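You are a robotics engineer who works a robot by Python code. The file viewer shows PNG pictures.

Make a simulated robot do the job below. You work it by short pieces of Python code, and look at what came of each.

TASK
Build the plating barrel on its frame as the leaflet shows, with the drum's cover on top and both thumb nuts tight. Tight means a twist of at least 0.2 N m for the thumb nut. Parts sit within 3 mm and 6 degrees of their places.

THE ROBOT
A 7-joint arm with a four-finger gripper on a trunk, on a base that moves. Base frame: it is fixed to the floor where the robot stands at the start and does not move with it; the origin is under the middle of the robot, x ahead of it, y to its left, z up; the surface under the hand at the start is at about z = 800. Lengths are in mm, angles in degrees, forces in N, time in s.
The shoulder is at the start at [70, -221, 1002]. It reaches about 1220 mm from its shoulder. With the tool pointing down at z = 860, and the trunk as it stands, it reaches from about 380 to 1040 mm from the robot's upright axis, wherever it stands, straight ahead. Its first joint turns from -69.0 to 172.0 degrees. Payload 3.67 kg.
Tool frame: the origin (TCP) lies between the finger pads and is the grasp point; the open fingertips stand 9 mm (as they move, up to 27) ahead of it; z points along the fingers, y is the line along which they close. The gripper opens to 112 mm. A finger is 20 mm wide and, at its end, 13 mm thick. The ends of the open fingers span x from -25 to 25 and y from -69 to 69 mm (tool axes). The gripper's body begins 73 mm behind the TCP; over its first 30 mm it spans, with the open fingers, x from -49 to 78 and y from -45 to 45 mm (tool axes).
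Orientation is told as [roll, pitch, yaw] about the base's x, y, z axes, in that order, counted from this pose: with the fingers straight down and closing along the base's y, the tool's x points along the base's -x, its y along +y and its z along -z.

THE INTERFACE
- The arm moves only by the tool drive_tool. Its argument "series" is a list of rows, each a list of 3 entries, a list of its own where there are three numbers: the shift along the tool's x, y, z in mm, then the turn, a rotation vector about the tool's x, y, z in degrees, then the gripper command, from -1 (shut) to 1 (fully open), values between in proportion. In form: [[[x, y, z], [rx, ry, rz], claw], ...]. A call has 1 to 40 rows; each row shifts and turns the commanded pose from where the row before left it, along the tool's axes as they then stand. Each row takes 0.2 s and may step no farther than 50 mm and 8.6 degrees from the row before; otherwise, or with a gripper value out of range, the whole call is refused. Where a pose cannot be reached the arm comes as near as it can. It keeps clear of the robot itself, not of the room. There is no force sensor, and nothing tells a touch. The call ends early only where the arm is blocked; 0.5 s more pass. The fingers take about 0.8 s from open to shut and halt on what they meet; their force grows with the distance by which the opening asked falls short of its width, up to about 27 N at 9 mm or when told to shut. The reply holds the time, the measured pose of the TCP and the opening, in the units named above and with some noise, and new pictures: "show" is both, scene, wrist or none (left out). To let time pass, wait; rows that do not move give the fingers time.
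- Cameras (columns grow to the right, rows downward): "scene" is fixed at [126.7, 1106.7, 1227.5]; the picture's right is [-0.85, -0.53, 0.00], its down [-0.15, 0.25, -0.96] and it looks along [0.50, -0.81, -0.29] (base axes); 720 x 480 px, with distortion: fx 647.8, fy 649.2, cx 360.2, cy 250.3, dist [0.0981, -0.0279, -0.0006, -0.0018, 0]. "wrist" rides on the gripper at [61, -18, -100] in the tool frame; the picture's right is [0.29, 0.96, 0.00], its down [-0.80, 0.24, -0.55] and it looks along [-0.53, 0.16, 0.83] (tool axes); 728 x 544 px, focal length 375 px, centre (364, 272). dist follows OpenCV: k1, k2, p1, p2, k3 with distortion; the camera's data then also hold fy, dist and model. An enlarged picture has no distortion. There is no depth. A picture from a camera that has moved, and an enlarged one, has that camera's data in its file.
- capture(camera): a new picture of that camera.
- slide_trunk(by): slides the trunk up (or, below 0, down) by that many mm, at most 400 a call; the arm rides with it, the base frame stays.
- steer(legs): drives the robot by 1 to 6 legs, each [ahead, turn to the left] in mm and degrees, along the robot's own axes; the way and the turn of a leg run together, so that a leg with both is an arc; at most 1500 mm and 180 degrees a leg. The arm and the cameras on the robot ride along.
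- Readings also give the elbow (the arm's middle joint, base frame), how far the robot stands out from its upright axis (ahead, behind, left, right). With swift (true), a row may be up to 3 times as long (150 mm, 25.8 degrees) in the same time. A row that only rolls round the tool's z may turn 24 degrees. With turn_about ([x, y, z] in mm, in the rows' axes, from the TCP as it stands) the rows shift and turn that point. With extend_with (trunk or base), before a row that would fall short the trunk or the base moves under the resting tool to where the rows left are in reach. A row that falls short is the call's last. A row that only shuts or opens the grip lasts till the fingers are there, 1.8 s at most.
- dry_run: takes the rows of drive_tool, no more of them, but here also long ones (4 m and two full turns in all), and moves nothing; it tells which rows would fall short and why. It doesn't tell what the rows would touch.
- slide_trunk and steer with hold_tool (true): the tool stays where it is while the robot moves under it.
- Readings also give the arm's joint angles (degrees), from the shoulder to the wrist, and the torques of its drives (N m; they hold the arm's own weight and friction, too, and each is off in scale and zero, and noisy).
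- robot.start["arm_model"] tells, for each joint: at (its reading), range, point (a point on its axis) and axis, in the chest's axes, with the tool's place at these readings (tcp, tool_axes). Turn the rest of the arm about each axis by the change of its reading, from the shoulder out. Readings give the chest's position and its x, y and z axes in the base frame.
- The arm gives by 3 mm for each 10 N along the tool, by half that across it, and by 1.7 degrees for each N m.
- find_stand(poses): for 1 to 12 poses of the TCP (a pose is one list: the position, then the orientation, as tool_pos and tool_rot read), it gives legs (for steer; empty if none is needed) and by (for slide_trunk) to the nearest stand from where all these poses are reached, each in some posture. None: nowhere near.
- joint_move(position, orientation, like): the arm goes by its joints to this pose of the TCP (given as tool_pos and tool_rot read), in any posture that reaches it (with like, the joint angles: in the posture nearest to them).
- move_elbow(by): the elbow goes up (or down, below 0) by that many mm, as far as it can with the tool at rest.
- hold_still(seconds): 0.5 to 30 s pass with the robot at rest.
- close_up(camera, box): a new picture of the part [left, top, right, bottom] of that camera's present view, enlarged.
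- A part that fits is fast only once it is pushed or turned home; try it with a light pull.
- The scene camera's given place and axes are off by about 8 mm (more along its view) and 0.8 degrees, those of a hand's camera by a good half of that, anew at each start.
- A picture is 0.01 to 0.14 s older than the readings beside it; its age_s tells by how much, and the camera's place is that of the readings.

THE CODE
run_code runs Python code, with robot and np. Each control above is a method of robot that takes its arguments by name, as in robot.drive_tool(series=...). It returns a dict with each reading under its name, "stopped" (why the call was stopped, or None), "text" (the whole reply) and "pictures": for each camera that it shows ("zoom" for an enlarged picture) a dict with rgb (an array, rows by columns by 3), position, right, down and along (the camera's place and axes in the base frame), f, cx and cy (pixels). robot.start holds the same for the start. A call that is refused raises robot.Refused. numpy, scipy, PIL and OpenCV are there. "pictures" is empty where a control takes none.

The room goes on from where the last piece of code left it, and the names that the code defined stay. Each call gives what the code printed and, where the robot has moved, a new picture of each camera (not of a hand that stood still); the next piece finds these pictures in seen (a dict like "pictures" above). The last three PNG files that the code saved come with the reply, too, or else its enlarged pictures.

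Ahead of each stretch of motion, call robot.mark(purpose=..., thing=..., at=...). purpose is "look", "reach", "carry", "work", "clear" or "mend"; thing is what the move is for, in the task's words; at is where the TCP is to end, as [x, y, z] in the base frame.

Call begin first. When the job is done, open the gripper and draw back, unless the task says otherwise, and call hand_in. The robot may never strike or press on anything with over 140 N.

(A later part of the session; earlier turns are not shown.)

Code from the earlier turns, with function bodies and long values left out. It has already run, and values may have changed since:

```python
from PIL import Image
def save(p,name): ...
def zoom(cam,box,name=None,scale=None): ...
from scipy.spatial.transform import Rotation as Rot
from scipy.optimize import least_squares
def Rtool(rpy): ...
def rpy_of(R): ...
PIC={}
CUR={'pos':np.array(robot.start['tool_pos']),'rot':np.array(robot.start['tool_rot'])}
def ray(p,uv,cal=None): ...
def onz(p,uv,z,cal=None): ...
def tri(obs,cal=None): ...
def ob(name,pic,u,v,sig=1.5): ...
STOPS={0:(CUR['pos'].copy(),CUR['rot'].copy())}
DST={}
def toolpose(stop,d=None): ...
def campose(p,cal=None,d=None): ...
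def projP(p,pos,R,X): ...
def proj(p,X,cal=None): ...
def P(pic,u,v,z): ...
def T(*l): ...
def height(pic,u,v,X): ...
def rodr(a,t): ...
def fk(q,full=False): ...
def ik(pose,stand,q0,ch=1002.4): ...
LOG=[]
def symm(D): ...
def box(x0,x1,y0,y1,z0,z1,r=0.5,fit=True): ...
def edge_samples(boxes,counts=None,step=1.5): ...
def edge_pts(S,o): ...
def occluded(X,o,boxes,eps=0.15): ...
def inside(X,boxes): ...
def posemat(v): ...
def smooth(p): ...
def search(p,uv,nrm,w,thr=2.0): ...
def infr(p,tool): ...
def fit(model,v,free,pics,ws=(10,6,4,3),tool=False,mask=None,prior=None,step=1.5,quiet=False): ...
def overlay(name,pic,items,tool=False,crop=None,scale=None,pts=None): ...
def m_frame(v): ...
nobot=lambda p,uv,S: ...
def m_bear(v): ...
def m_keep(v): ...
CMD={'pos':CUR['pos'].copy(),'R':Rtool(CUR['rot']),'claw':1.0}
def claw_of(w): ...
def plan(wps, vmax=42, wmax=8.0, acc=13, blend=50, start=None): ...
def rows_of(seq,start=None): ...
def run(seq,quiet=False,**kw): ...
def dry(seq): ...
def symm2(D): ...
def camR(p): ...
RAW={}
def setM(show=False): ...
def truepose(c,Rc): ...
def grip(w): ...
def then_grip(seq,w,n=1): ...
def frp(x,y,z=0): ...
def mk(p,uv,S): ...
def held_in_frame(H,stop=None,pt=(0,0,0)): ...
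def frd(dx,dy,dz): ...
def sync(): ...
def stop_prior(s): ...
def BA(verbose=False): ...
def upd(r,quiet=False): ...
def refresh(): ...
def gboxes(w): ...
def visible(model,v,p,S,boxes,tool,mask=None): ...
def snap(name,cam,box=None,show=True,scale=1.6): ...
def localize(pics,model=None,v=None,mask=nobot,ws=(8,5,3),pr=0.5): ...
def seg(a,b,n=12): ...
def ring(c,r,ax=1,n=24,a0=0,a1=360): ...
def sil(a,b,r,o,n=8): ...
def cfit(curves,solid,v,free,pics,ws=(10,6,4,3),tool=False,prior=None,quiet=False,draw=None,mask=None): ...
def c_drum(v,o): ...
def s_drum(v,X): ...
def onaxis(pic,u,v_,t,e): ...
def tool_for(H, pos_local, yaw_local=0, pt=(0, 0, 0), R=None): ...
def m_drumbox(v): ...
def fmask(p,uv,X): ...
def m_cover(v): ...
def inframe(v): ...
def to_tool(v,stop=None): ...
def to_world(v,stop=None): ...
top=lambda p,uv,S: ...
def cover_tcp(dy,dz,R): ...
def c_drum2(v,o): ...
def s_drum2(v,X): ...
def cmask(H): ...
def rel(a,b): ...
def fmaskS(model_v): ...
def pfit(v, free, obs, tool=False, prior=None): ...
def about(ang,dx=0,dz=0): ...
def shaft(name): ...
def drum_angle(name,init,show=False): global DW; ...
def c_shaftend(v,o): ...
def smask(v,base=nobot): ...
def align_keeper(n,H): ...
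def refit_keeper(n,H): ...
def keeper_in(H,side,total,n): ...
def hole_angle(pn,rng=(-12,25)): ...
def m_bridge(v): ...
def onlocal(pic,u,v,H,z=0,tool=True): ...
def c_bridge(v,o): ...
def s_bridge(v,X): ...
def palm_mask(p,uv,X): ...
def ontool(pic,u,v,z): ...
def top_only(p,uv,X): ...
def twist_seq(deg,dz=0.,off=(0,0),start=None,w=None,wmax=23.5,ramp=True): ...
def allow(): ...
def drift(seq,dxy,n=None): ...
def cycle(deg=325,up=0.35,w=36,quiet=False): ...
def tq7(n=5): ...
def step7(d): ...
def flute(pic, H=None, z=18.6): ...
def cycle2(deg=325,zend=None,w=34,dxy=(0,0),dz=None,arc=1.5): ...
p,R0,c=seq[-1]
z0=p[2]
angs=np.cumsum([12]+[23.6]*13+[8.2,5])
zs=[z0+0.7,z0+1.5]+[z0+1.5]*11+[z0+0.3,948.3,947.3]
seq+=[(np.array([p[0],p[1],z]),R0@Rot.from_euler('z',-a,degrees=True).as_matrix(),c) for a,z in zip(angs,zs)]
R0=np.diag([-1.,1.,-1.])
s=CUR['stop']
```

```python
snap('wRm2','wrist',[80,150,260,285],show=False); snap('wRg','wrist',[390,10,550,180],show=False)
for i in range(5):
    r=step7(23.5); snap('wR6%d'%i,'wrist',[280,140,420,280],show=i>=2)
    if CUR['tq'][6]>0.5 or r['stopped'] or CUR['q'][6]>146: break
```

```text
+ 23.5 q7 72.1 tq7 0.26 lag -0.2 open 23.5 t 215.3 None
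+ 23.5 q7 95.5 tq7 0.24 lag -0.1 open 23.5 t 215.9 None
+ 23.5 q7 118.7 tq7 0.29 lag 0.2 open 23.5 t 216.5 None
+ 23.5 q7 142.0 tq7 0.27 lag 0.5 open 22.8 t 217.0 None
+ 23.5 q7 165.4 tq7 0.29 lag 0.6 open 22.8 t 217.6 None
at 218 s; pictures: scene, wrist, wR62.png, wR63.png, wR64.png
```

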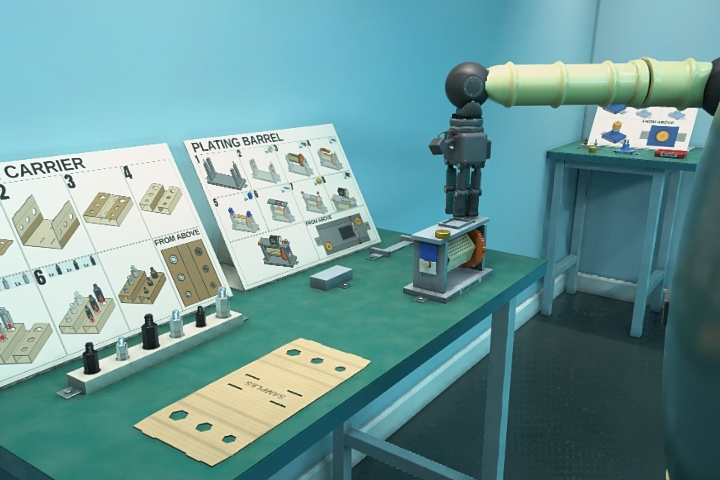

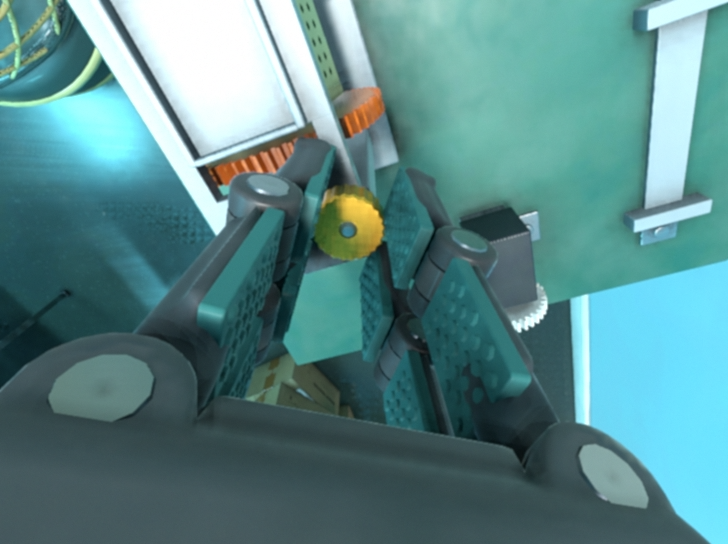

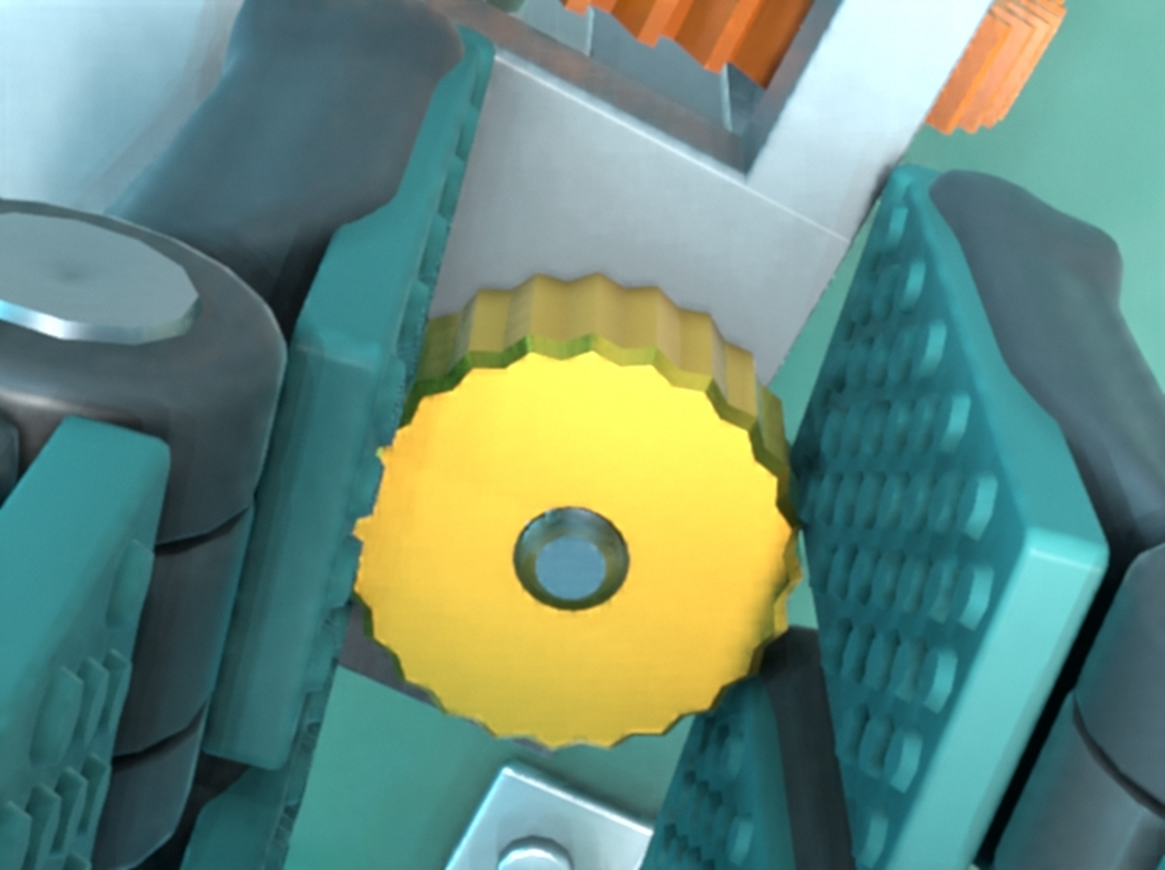

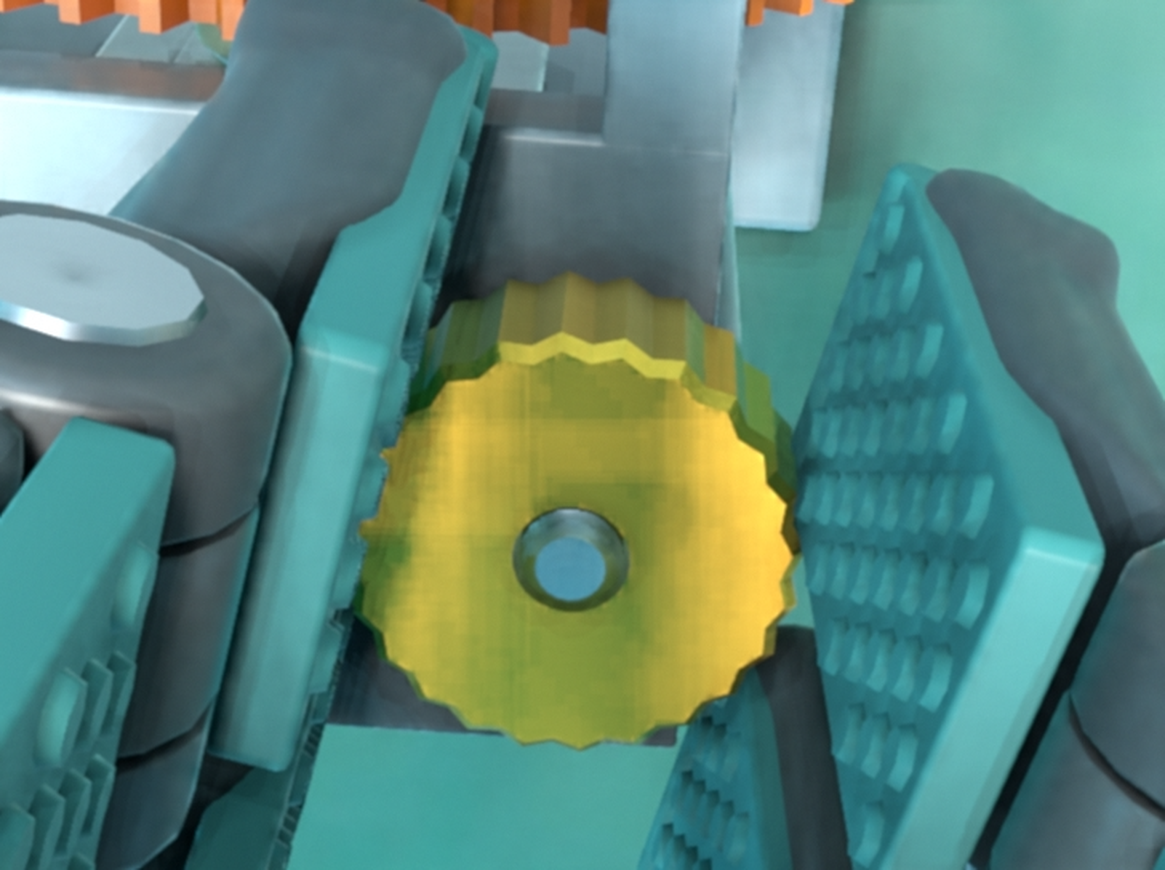

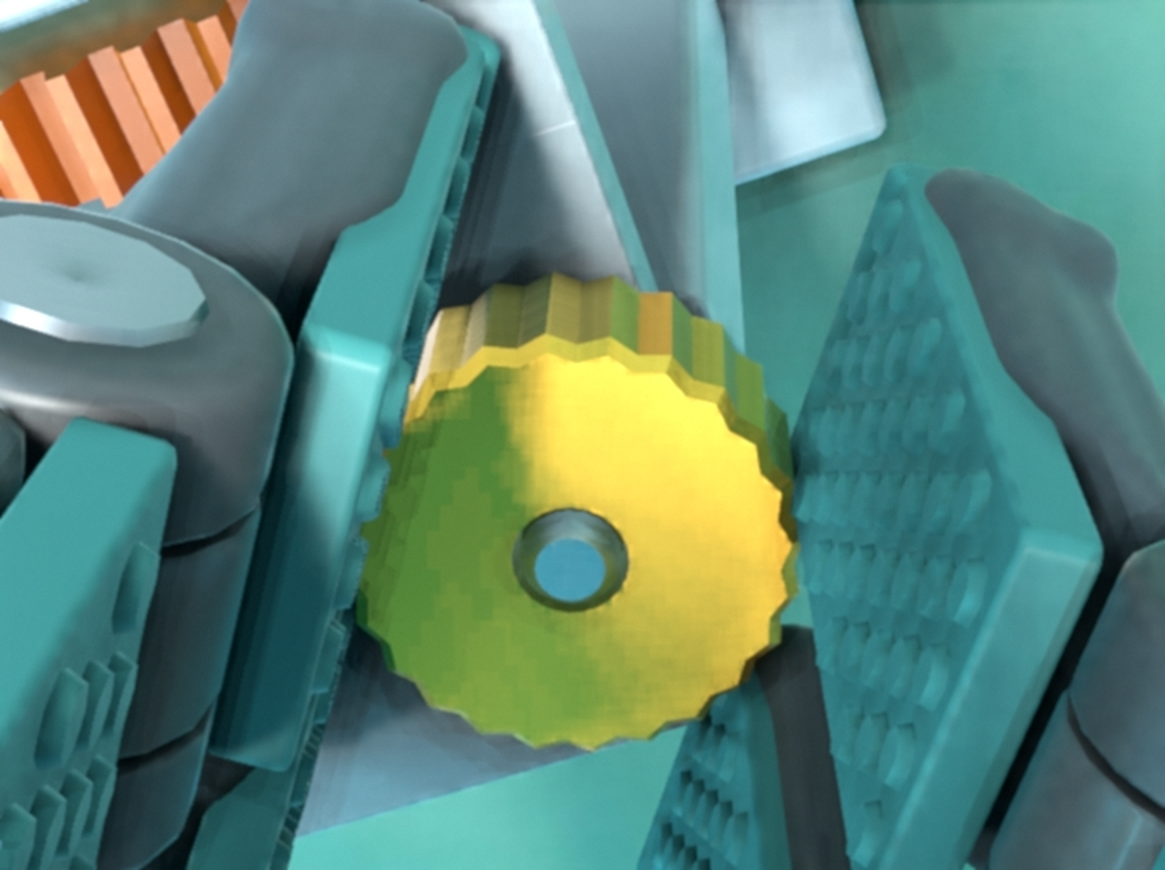

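```python
robot.mark(purpose='work',thing='second thumb nut',at=CMD['pos'].tolist())
pp=CMD['pos'].copy(); Rs=CMD['R'].copy(); z0=pp[2]; ya=rpy_of(Rs)[2]; tot=165-ya; print(z0,ya,tot)
seq=[(pp,Rs,claw_of(29.5))]
mid=(tot-4-8.4-8.2-5)/12
angs=np.cumsum([4,8.4]+[mid]*12+[8.2,5]); zs=[z0+3.5,z0+5.3]+[z0+5.3]*12+[z0+2,z0+0.2]
print(mid)
seq+=[(np.array([pp[0],pp[1],z]),Rs@Rot.from_euler('z',-a,degrees=True).as_matrix(),claw_of(29.5 if i<2 else 34)) for i,(a,z) in enumerate(zip(angs,zs))]
r=run(then_grip(seq,0))
snap('wR7','wrist',[280,140,420,280],show=False)
for i in range(3):
    r=step7(21); snap('wR8%d'%i,'wrist',[280,140,420,280])
    if CUR['tq'][6]>0.55 or r['stopped']: break
```

```text
947.0368055555556 -131.5 296.5
22.575000000000003
stop 82 t 222.4 pos [589.93 -88.06 946.05] rot [ -0.07  -0.16 165.14] open 24.5 
  q [ 119.5   77.2   64.7  113.2  -82.7  -90.9 -130.6] tq [ 27.73 -17.98  18.62  -6.14  -0.37  -0.27   0.29] chest z 1096.9
  rows 18 err pos [ 0.57 -0.16 -1.18] err rot [0.11 0.14 0.14] None
+ 21 q7 -109.7 tq7 0.32 lag 0.2 open 24.5 t 223.2 None
+ 21 q7 -89.1 tq7 0.56 lag 0.6 open 24.5 t 223.9 None
at 224 s; pictures: scene, wrist, wR80.png, wR81.png
```

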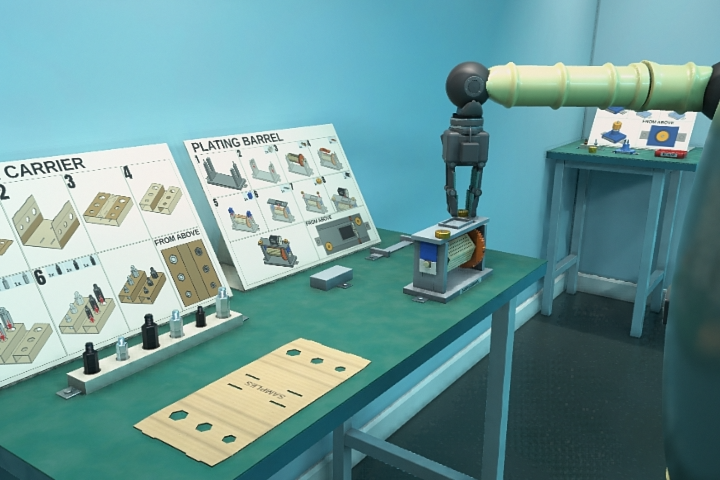

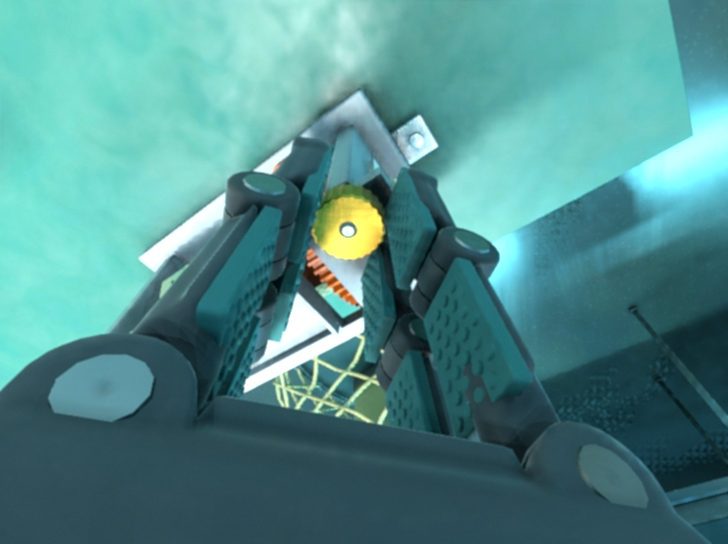

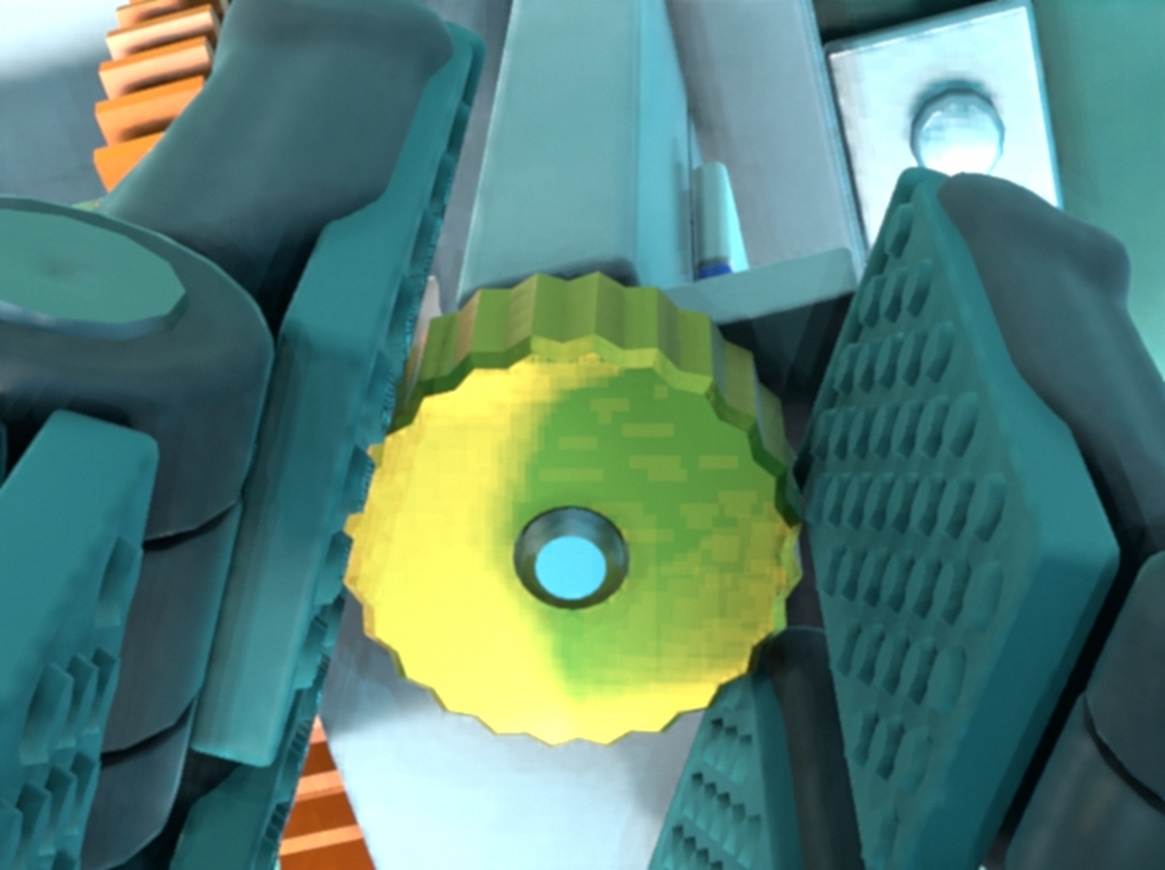

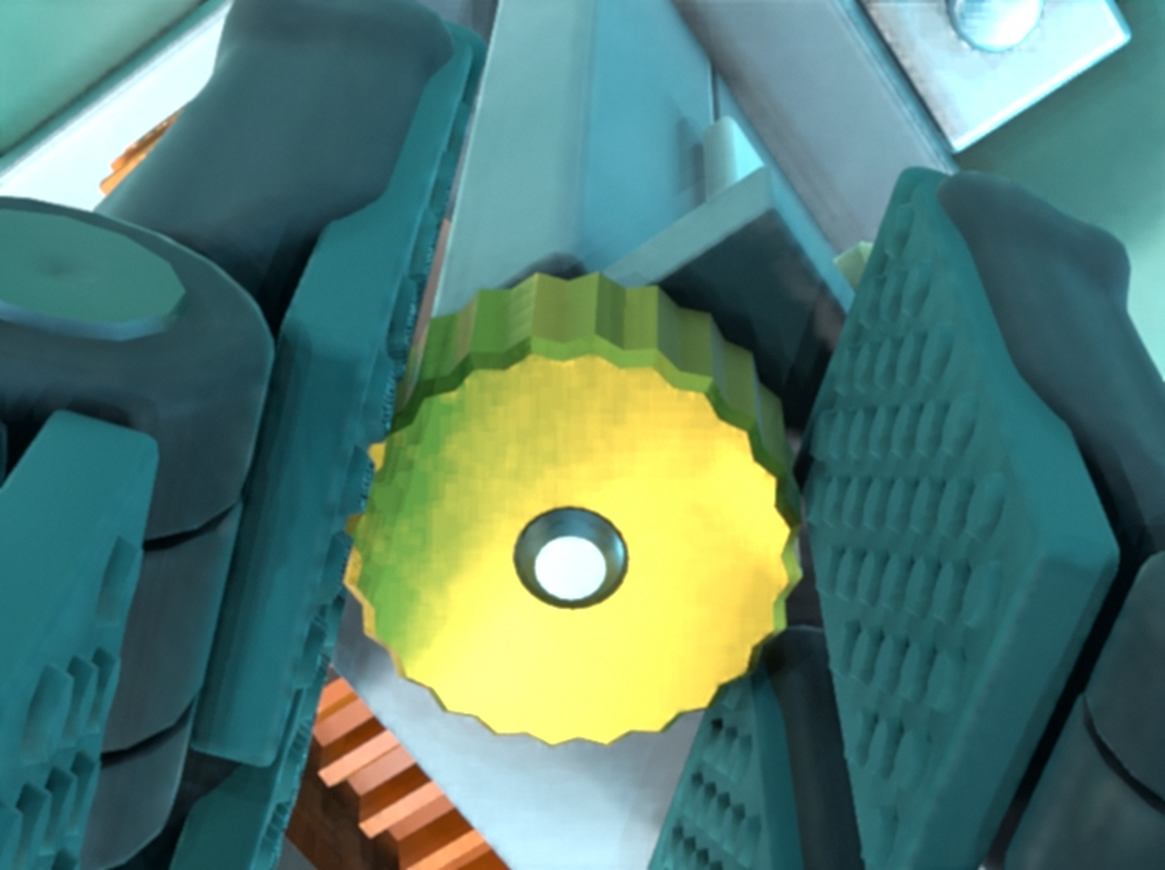

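```python
r=step7(18); snap('wR9','wrist',[280,140,420,280]); snap('sR9','scene',[400,195,520,275])
print([ (l['time'],l['joint torques'][6]) for l in LOG if l['time']>111])
```

```text
+ 18 q7 -71.1 tq7 0.55 lag 0.7 open 24.5 t 224.5 None
[(112.8, 0.21), (115.9, 0.11), (117.6, 0.19), (117.9, 0.13), (118.7, 0.09), (122.6, 0.15), (124.3, 0.12), (127.7, 0.18), (129.0, 0.16), (129.9, 0.21), (132.4, 0.14), (137.9, 0.13), (145.5, 0.2), (153.1, 0.11), (160.7, 0.12), (162.5, 0.14), (163.1, 0.2), (163.7, 0.13), (164.4, 0.4), (164.9, 0.22), (165.4, 0.31), (166.0, 0.31), (166.7, 0.47), (167.2, 0.53), (167.8, 0.19), (172.8, 0.09), (174.6, 0.09), (180.2, 0.16), (181.6, 0.18), (189.2, 0.1), (196.8, 0.05), (204.4, 0.14), (212.1, 0.04), (214.7, 0.09), (215.3, 0.26), (215.9, 0.24), (216.5, 0.29), (217.0, 0.27), (217.6, 0.29), (222.4, 0.29), (223.2, 0.32), (223.9, 0.56), (224.5, 0.55)]
at 224 s; pictures: scene, wrist, wR9.png, sR9.png
```

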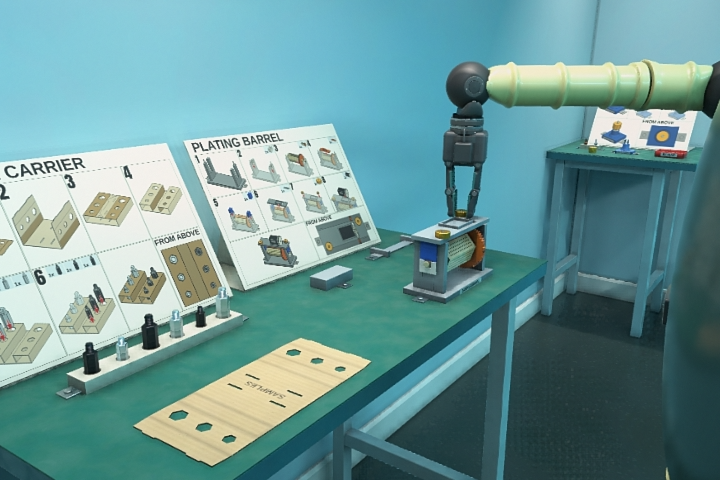

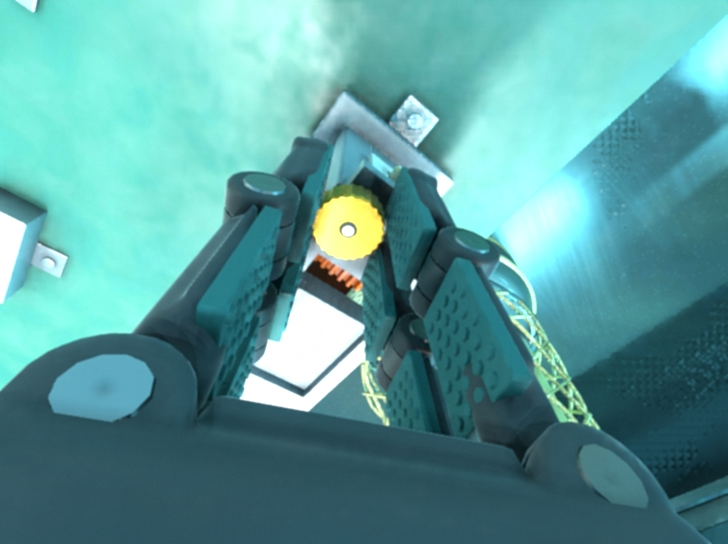

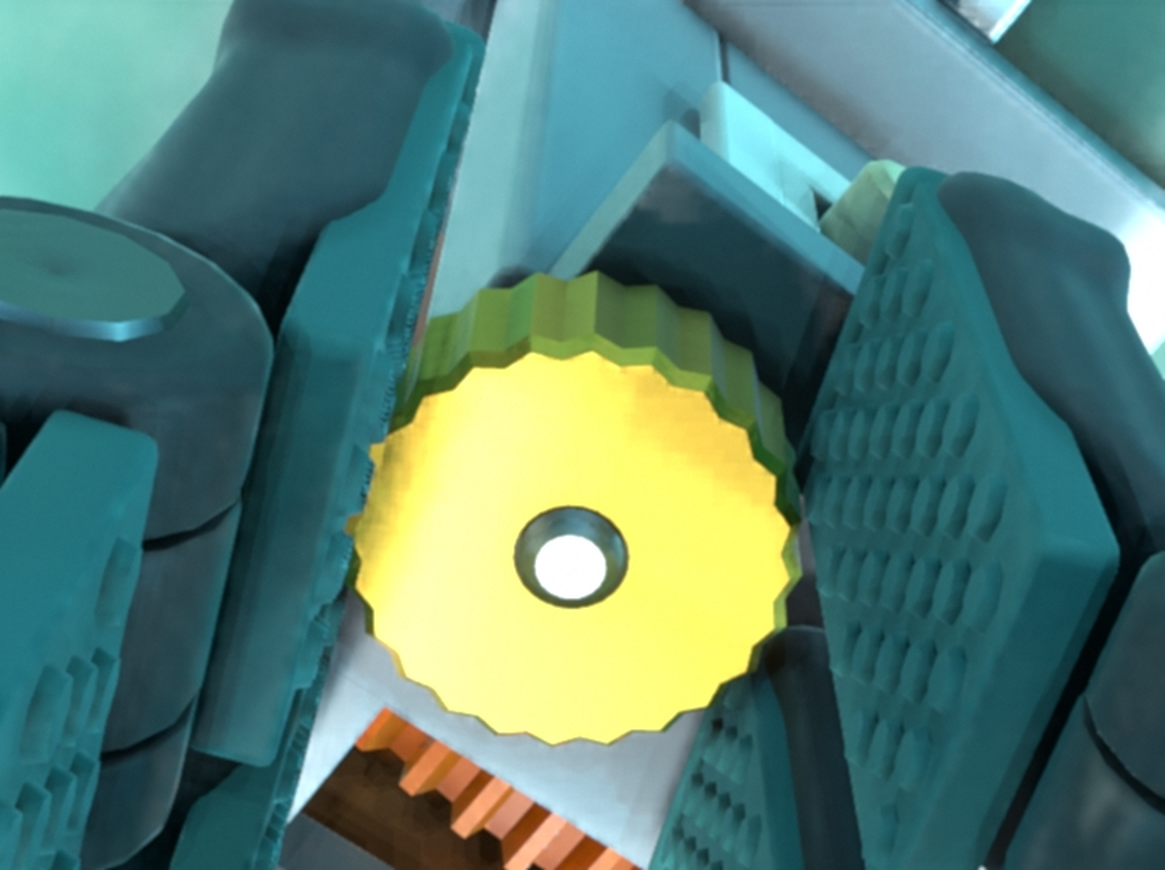

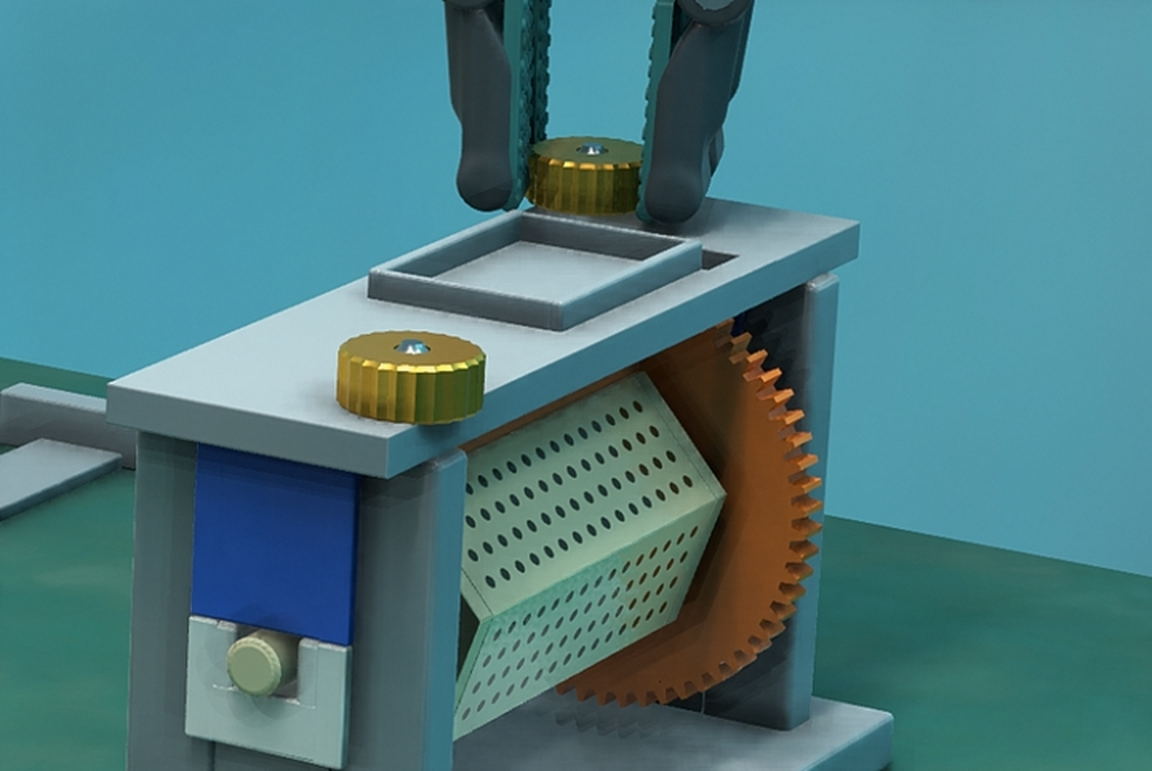

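```python
for nm,a in dict(top_pp=(('wRm',535,180),('w50m',1036,277),('w42m',728,750)), top_mp=(('wRm',288,450),('w50m',722,430),('w42m',958,813)), top_pm=(('wRm',841,482),('w50m',1153,550),('w42m',1063,308)), top_mm=(('wRm',589,710),('w50m',858,680)), bot_pp=(('wRm',408,126),('w50m',831,119),('w42m',601,622)), bot_mp=(('wRm',195,366),('w50m',551,265))).items():
    print(nm,T(*a))
for nm in ('wRm2','wRg','w30m'):
    Image.fromarray(PIC[nm]['rgb']).resize((1165,870),Image.LANCZOS).save(nm+'_v.png')
```

```text
top_pp (array([ 667.22, -167.78,  848.17]), [0.25, 0.3, 0.32])
top_mp (array([ 632.89, -165.13,  847.98]), [0.27, 0.25, 0.13])
top_pm (array([ 662.68, -221.85,  848.22]), [0.16, 0.07, 0.11])
top_mm (array([ 628.2 , -218.96,  848.2 ]), [0.08, 0.08])
bot_pp (array([ 667.31, -167.53,  813.77]), [0.13, 0.11, 0.22])
bot_mp (array([ 632.76, -164.35,  813.85]), [0.13, 0.13])
at 224 s; pictures: wRm2_v.png, wRg_v.png, w30m_v.png
```

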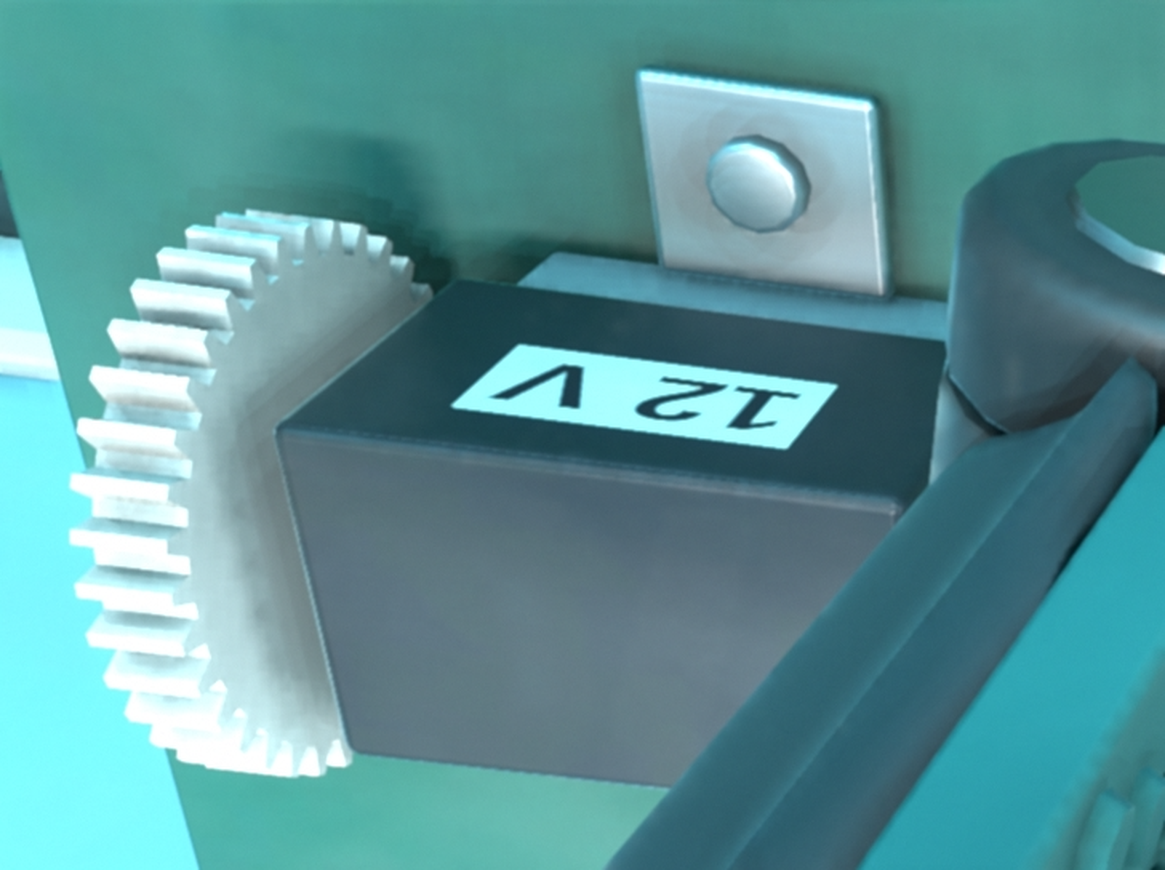

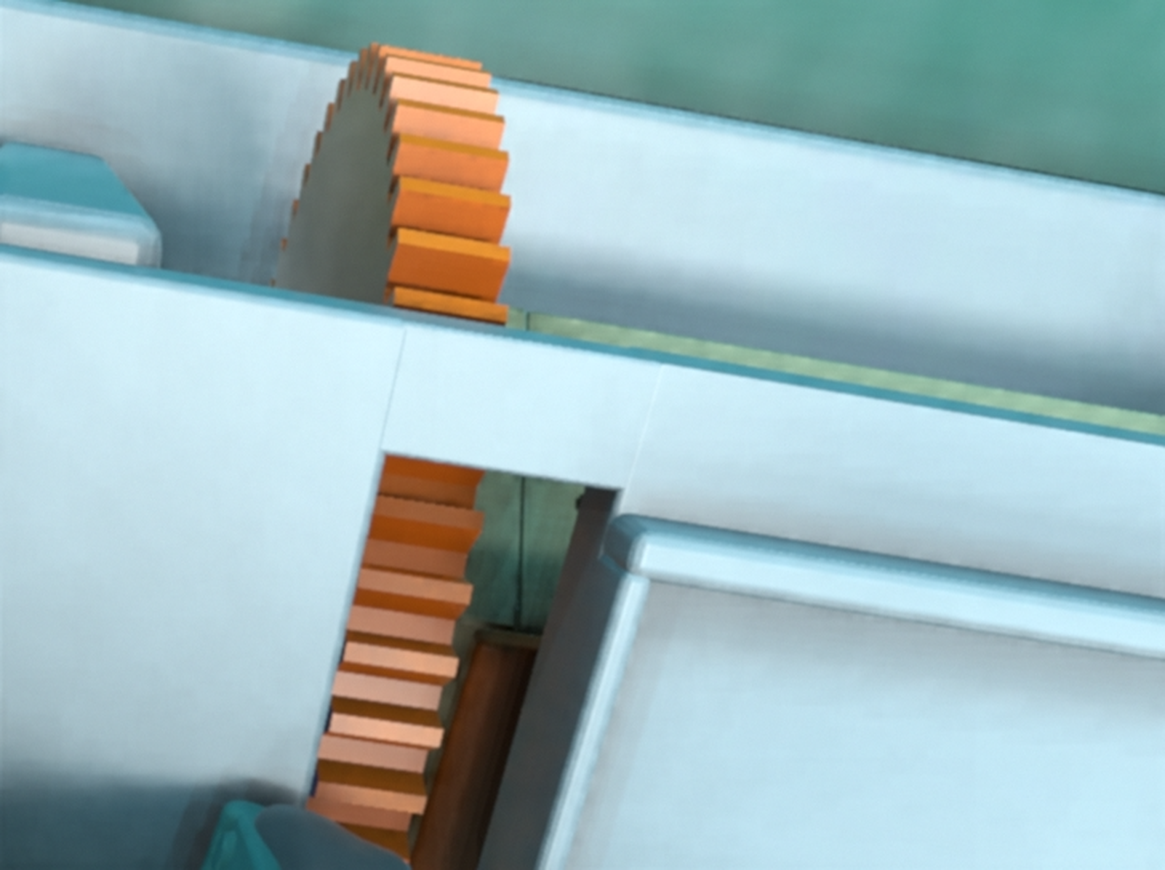

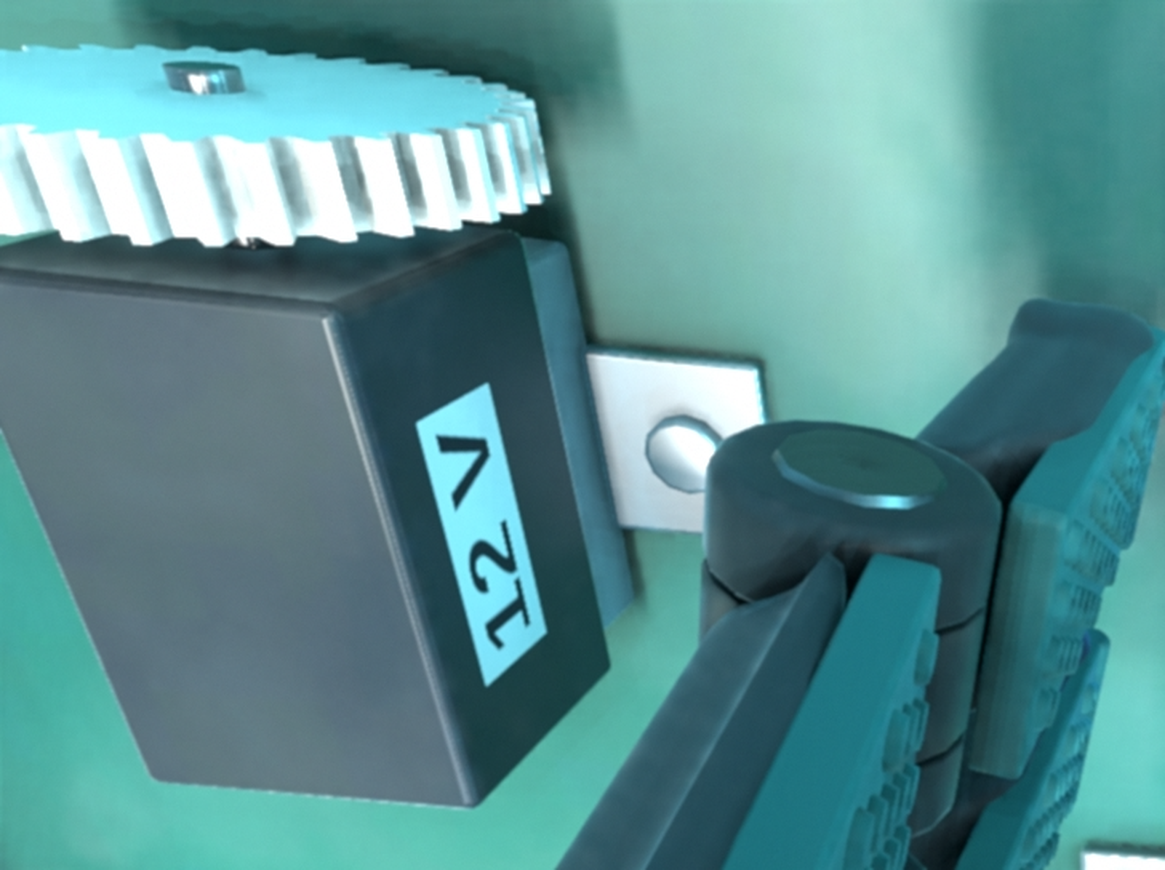

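```python
def m_motor(v): return [box(-v['W']/2,v['W']/2,-v['L']/2,v['L']/2,0,v['H'],0.8)]
MO=dict(x=647.75,y=-193.4,z=813.4,yaw=-4.9,W=35.,L=55.,H=35.,roll=0.,pitch=0.)
MO=fit(m_motor,MO,['x','y','z','yaw','W','L','H'],['wRm','w50m','w42m','wRm2','w30m','w10m'],ws=(10,6,4))
# pinion: tooth tip corners picked by hand
tm,Qm=posemat(MO)
def onplane_y(pic,u,v,H,y,tool=False):
    pp=PIC[pic]; pos,R=infr(pp,tool); t,Q=posemat(H)
    return least_squares(lambda x: projP(pp,pos,R,t+Q@np.array([x[0],y,x[1]]))[0]*pp['scale']-[u,v],[0.,30.]).x
X=T(('w30m',203,68),('w30m',203,68)) if False else None
for y in (-33.5,-34.5,-35.5):
    pts=np.array([onplane_y('w50m',u,v,MO,y) for u,v in [(688,516),(677,541),(673,567),(678,595),(689,623),(709,651),(736,675),(772,694),(815,706),(862,711),(915,712),(961,711),(1007,704),(1048,691),(1087,675),(1123,655)]])
    s=least_squares(lambda c: np.hypot(pts[:,0]-c[0],pts[:,1]-c[1])-c[2],[0,25,30]); a=np.degrees(np.arctan2(pts[:,0]-s.x[0],pts[:,1]-s.x[1]))
    print(y,s.x,np.round(a,1),np.polyfit(np.arange(len(a)),a,1))
```

```text
{'x': 647.58, 'y': -193.38, 'z': 813.12, 'yaw': -4.88, 'W': 35.6, 'L': 55.44, 'H': 35.33} n [180, 237, 156, 45, 112, 66] med 0.6
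-33.5 [-1.05 16.85 25.64] [-140.1 -130.  -120.  -109.3  -98.4  -87.   -76.2  -65.4  -54.6  -43.5  -31.2  -20.7  -10.3   -0.3    9.5   19.2] [  10.8  -140.88]
-34.5 [-0.85 16.15 25.72] [-140.1 -130.  -120.  -109.3  -98.4  -87.   -76.2  -65.4  -54.6  -43.5  -31.2  -20.7  -10.3   -0.3    9.5   19.2] [  10.8  -140.88]
-35.5 [-0.65 15.45 25.8 ] [-140.1 -130.  -120.  -109.3  -98.4  -87.   -76.2  -65.4  -54.6  -43.5  -31.2  -20.7  -10.3   -0.3    9.5   19.2] [  10.8  -140.88]
at 224 s; pictures: none, as the robot has not moved
```

```python
def gear_curves(N,Ra,Rr,ta,tr,y0,y1,ph,cz=0.,cx=0.):
    # ph: angle of a tooth centre from +z toward +x
    C=[]
    for k in range(N):
        a=np.radians(ph+360.*k/N); er=np.array([np.sin(a),0,np.cos(a)]); et=np.array([np.cos(a),0,-np.sin(a)]); c0=np.array([cx,0,cz])
        for sg in (-1,1):
            tip=c0+Ra*er+sg*ta/2*et; root=c0+Rr*er+sg*tr/2*et
            C.append(seg(tip+[0,y0,0],tip+[0,y1,0],3))
            for y in (y0,y1): C.append(seg(tip+[0,y,0],root+[0,y,0],3))
        for y in (y0,y1): C.append(seg(c0+Ra*er-ta/4*et+[0,y,0],c0+Ra*er+ta/4*et+[0,y,0],1))
    return C
def gear_solid(X,N,Ra,Rr,ta,tr,y0,y1,ph,cz=0.,cx=0.):
    x=X[:,0]-cx; z=X[:,2]-cz; r=np.hypot(x,z); a=(np.degrees(np.arctan2(x,z))-ph+180./N)%(360./N)-180./N; t=np.abs(np.radians(a))*r
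    half=(tr+(ta-tr)*(r-Rr)/(Ra-Rr))/2
    return (X[:,1]>y0+0.05)&(X[:,1]<y1-0.05)&((r<Rr-0.05)|((r<Ra-0.05)&(t<half-0.05)))
def pin_args(v): return (int(v['N']),v['Ra'],v['Ra']-v['dep'],v['ta'],v['tr'],v['y0'],v['y1'],v['ph'],v['cz'],v['cx'])
def c_pin(v,o): return gear_curves(*pin_args(v))
def s_pin(v,X): return gear_solid(X,*pin_args(v))|((abs(X[:,0])<v['W']/2)&(abs(X[:,1])<v['L']/2)&(X[:,2]>0)&(X[:,2]<v['H']))
def tips(v,y):
    a=np.radians(v['ph']+360.*np.arange(v['N'])/v['N']); return np.stack([v['cx']+v['Ra']*np.sin(a),np.full(len(a),y),v['cz']+v['Ra']*np.cos(a)],1)
print(T(('w30m',203,66),('w10m',0,0)) if False else '')
for N in (33,34):
  for ph in (0,5.3):
    v=dict(MO,N=N,Ra=26.3,dep=3.3,ta=1.2,tr=3.0,y0=-41.5,y1=-33.5,ph=ph,cz=17.6,cx=0.)
    v=cfit(c_pin,s_pin,v,['Ra','y0','y1','ph','cz'],['wRm','w50m','w42m','wRm2','w30m'],ws=(12,8,5,4),prior={'Ra':1,'y0':2,'y1':2,'ph':5,'cz':1})
    globals()['V%d_%d'%(N,ph)]=v
```

```text
{'Ra': 26.4, 'y0': -42.6, 'y1': -34.14, 'ph': 0.46, 'cz': 16.52} n [254, 223, 195, 196, 270] med 1.56
{'Ra': 27.35, 'y0': -42.61, 'y1': -34.07, 'ph': 4.1, 'cz': 17.56} n [293, 237, 189, 209, 257] med 1.58
{'Ra': 27.25, 'y0': -42.48, 'y1': -34.16, 'ph': 2.03, 'cz': 17.98} n [323, 253, 200, 217, 262] med 1.39
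{'Ra': 27.36, 'y0': -42.5, 'y1': -34.19, 'ph': 2.55, 'cz': 17.76} n [322, 257, 201, 220, 256] med 1.41
at 224 s; pictures: none, as the robot has not moved
```

```python
for N in (34,35,36):
  for ph in (0,3.3,6.6):
    v=dict(V34_0,N=N,ph=ph)
    v=cfit(c_pin,s_pin,v,['Ra','y0','y1','ph','cz','ta','tr','dep'],['wRm','w50m','w42m','wRm2','w30m'],ws=(8,5,4,3),prior={'Ra':1,'y0':2,'y1':2,'ph':5,'cz':1,'ta':1,'tr':1,'dep':1})
    globals()['V%d_%d'%(N,ph)]=v
cfit(c_pin,s_pin,V34_3,[],[],draw={'o1.png':'wRm','o2.png':'wRm2','o3.png':'w50m'})
```

```text
{'Ra': 27.27, 'y0': -42.47, 'y1': -34.12, 'ph': 1.15, 'cz': 17.84, 'ta': 0.14, 'tr': -62.03, 'dep': -61.88} n [355, 257, 205, 228, 263] med 1.27
{'Ra': 27.28, 'y0': -42.47, 'y1': -34.41, 'ph': 3.75, 'cz': 17.28, 'ta': -0.01, 'tr': -60.9, 'dep': -62.29} n [75, 65, 53, 33, 65] med 1.0
{'Ra': 27.31, 'y0': -42.01, 'y1': -34.31, 'ph': 6.78, 'cz': 17.04, 'ta': -0.77, 'tr': -62.49, 'dep': -61.39} n [82, 71, 58, 37, 67] med 1.21
{'Ra': 27.34, 'y0': -42.06, 'y1': -34.33, 'ph': 0.0, 'cz': 17.27, 'ta': -0.5, 'tr': -61.88, 'dep': -62.01} n [80, 76, 53, 37, 67] med 1.02
{'Ra': 27.35, 'y0': -41.98, 'y1': -34.44, 'ph': 3.62, 'cz': 17.18, 'ta': -0.11, 'tr': -62.38, 'dep': -61.51} n [99, 74, 54, 38, 68] med 1.04
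{'Ra': 26.68, 'y0': -42.4, 'y1': -34.02, 'ph': 6.83, 'cz': 17.51, 'ta': 0.69, 'tr': -61.27, 'dep': -62.47} n [59, 77, 57, 30, 72] med 1.38
{'Ra': 27.29, 'y0': -42.23, 'y1': -34.46, 'ph': 0.08, 'cz': 16.98, 'ta': 0.06, 'tr': -60.64, 'dep': -62.21} n [91, 80, 56, 35, 70] med 1.07
{'Ra': 26.99, 'y0': -42.82, 'y1': -34.04, 'ph': 3.44, 'cz': 18.03, 'ta': -0.55, 'tr': -60.96, 'dep': -62.31} n [52, 75, 62, 34, 62] med 1.4
{'Ra': 27.57, 'y0': -42.03, 'y1': -34.39, 'ph': 6.53, 'cz': 17.6, 'ta': 0.05, 'tr': -61.9, 'dep': -62.01} n [98, 74, 53, 30, 70] med 1.14
at 224 s; pictures: o1.png, o2.png, o3.png
```

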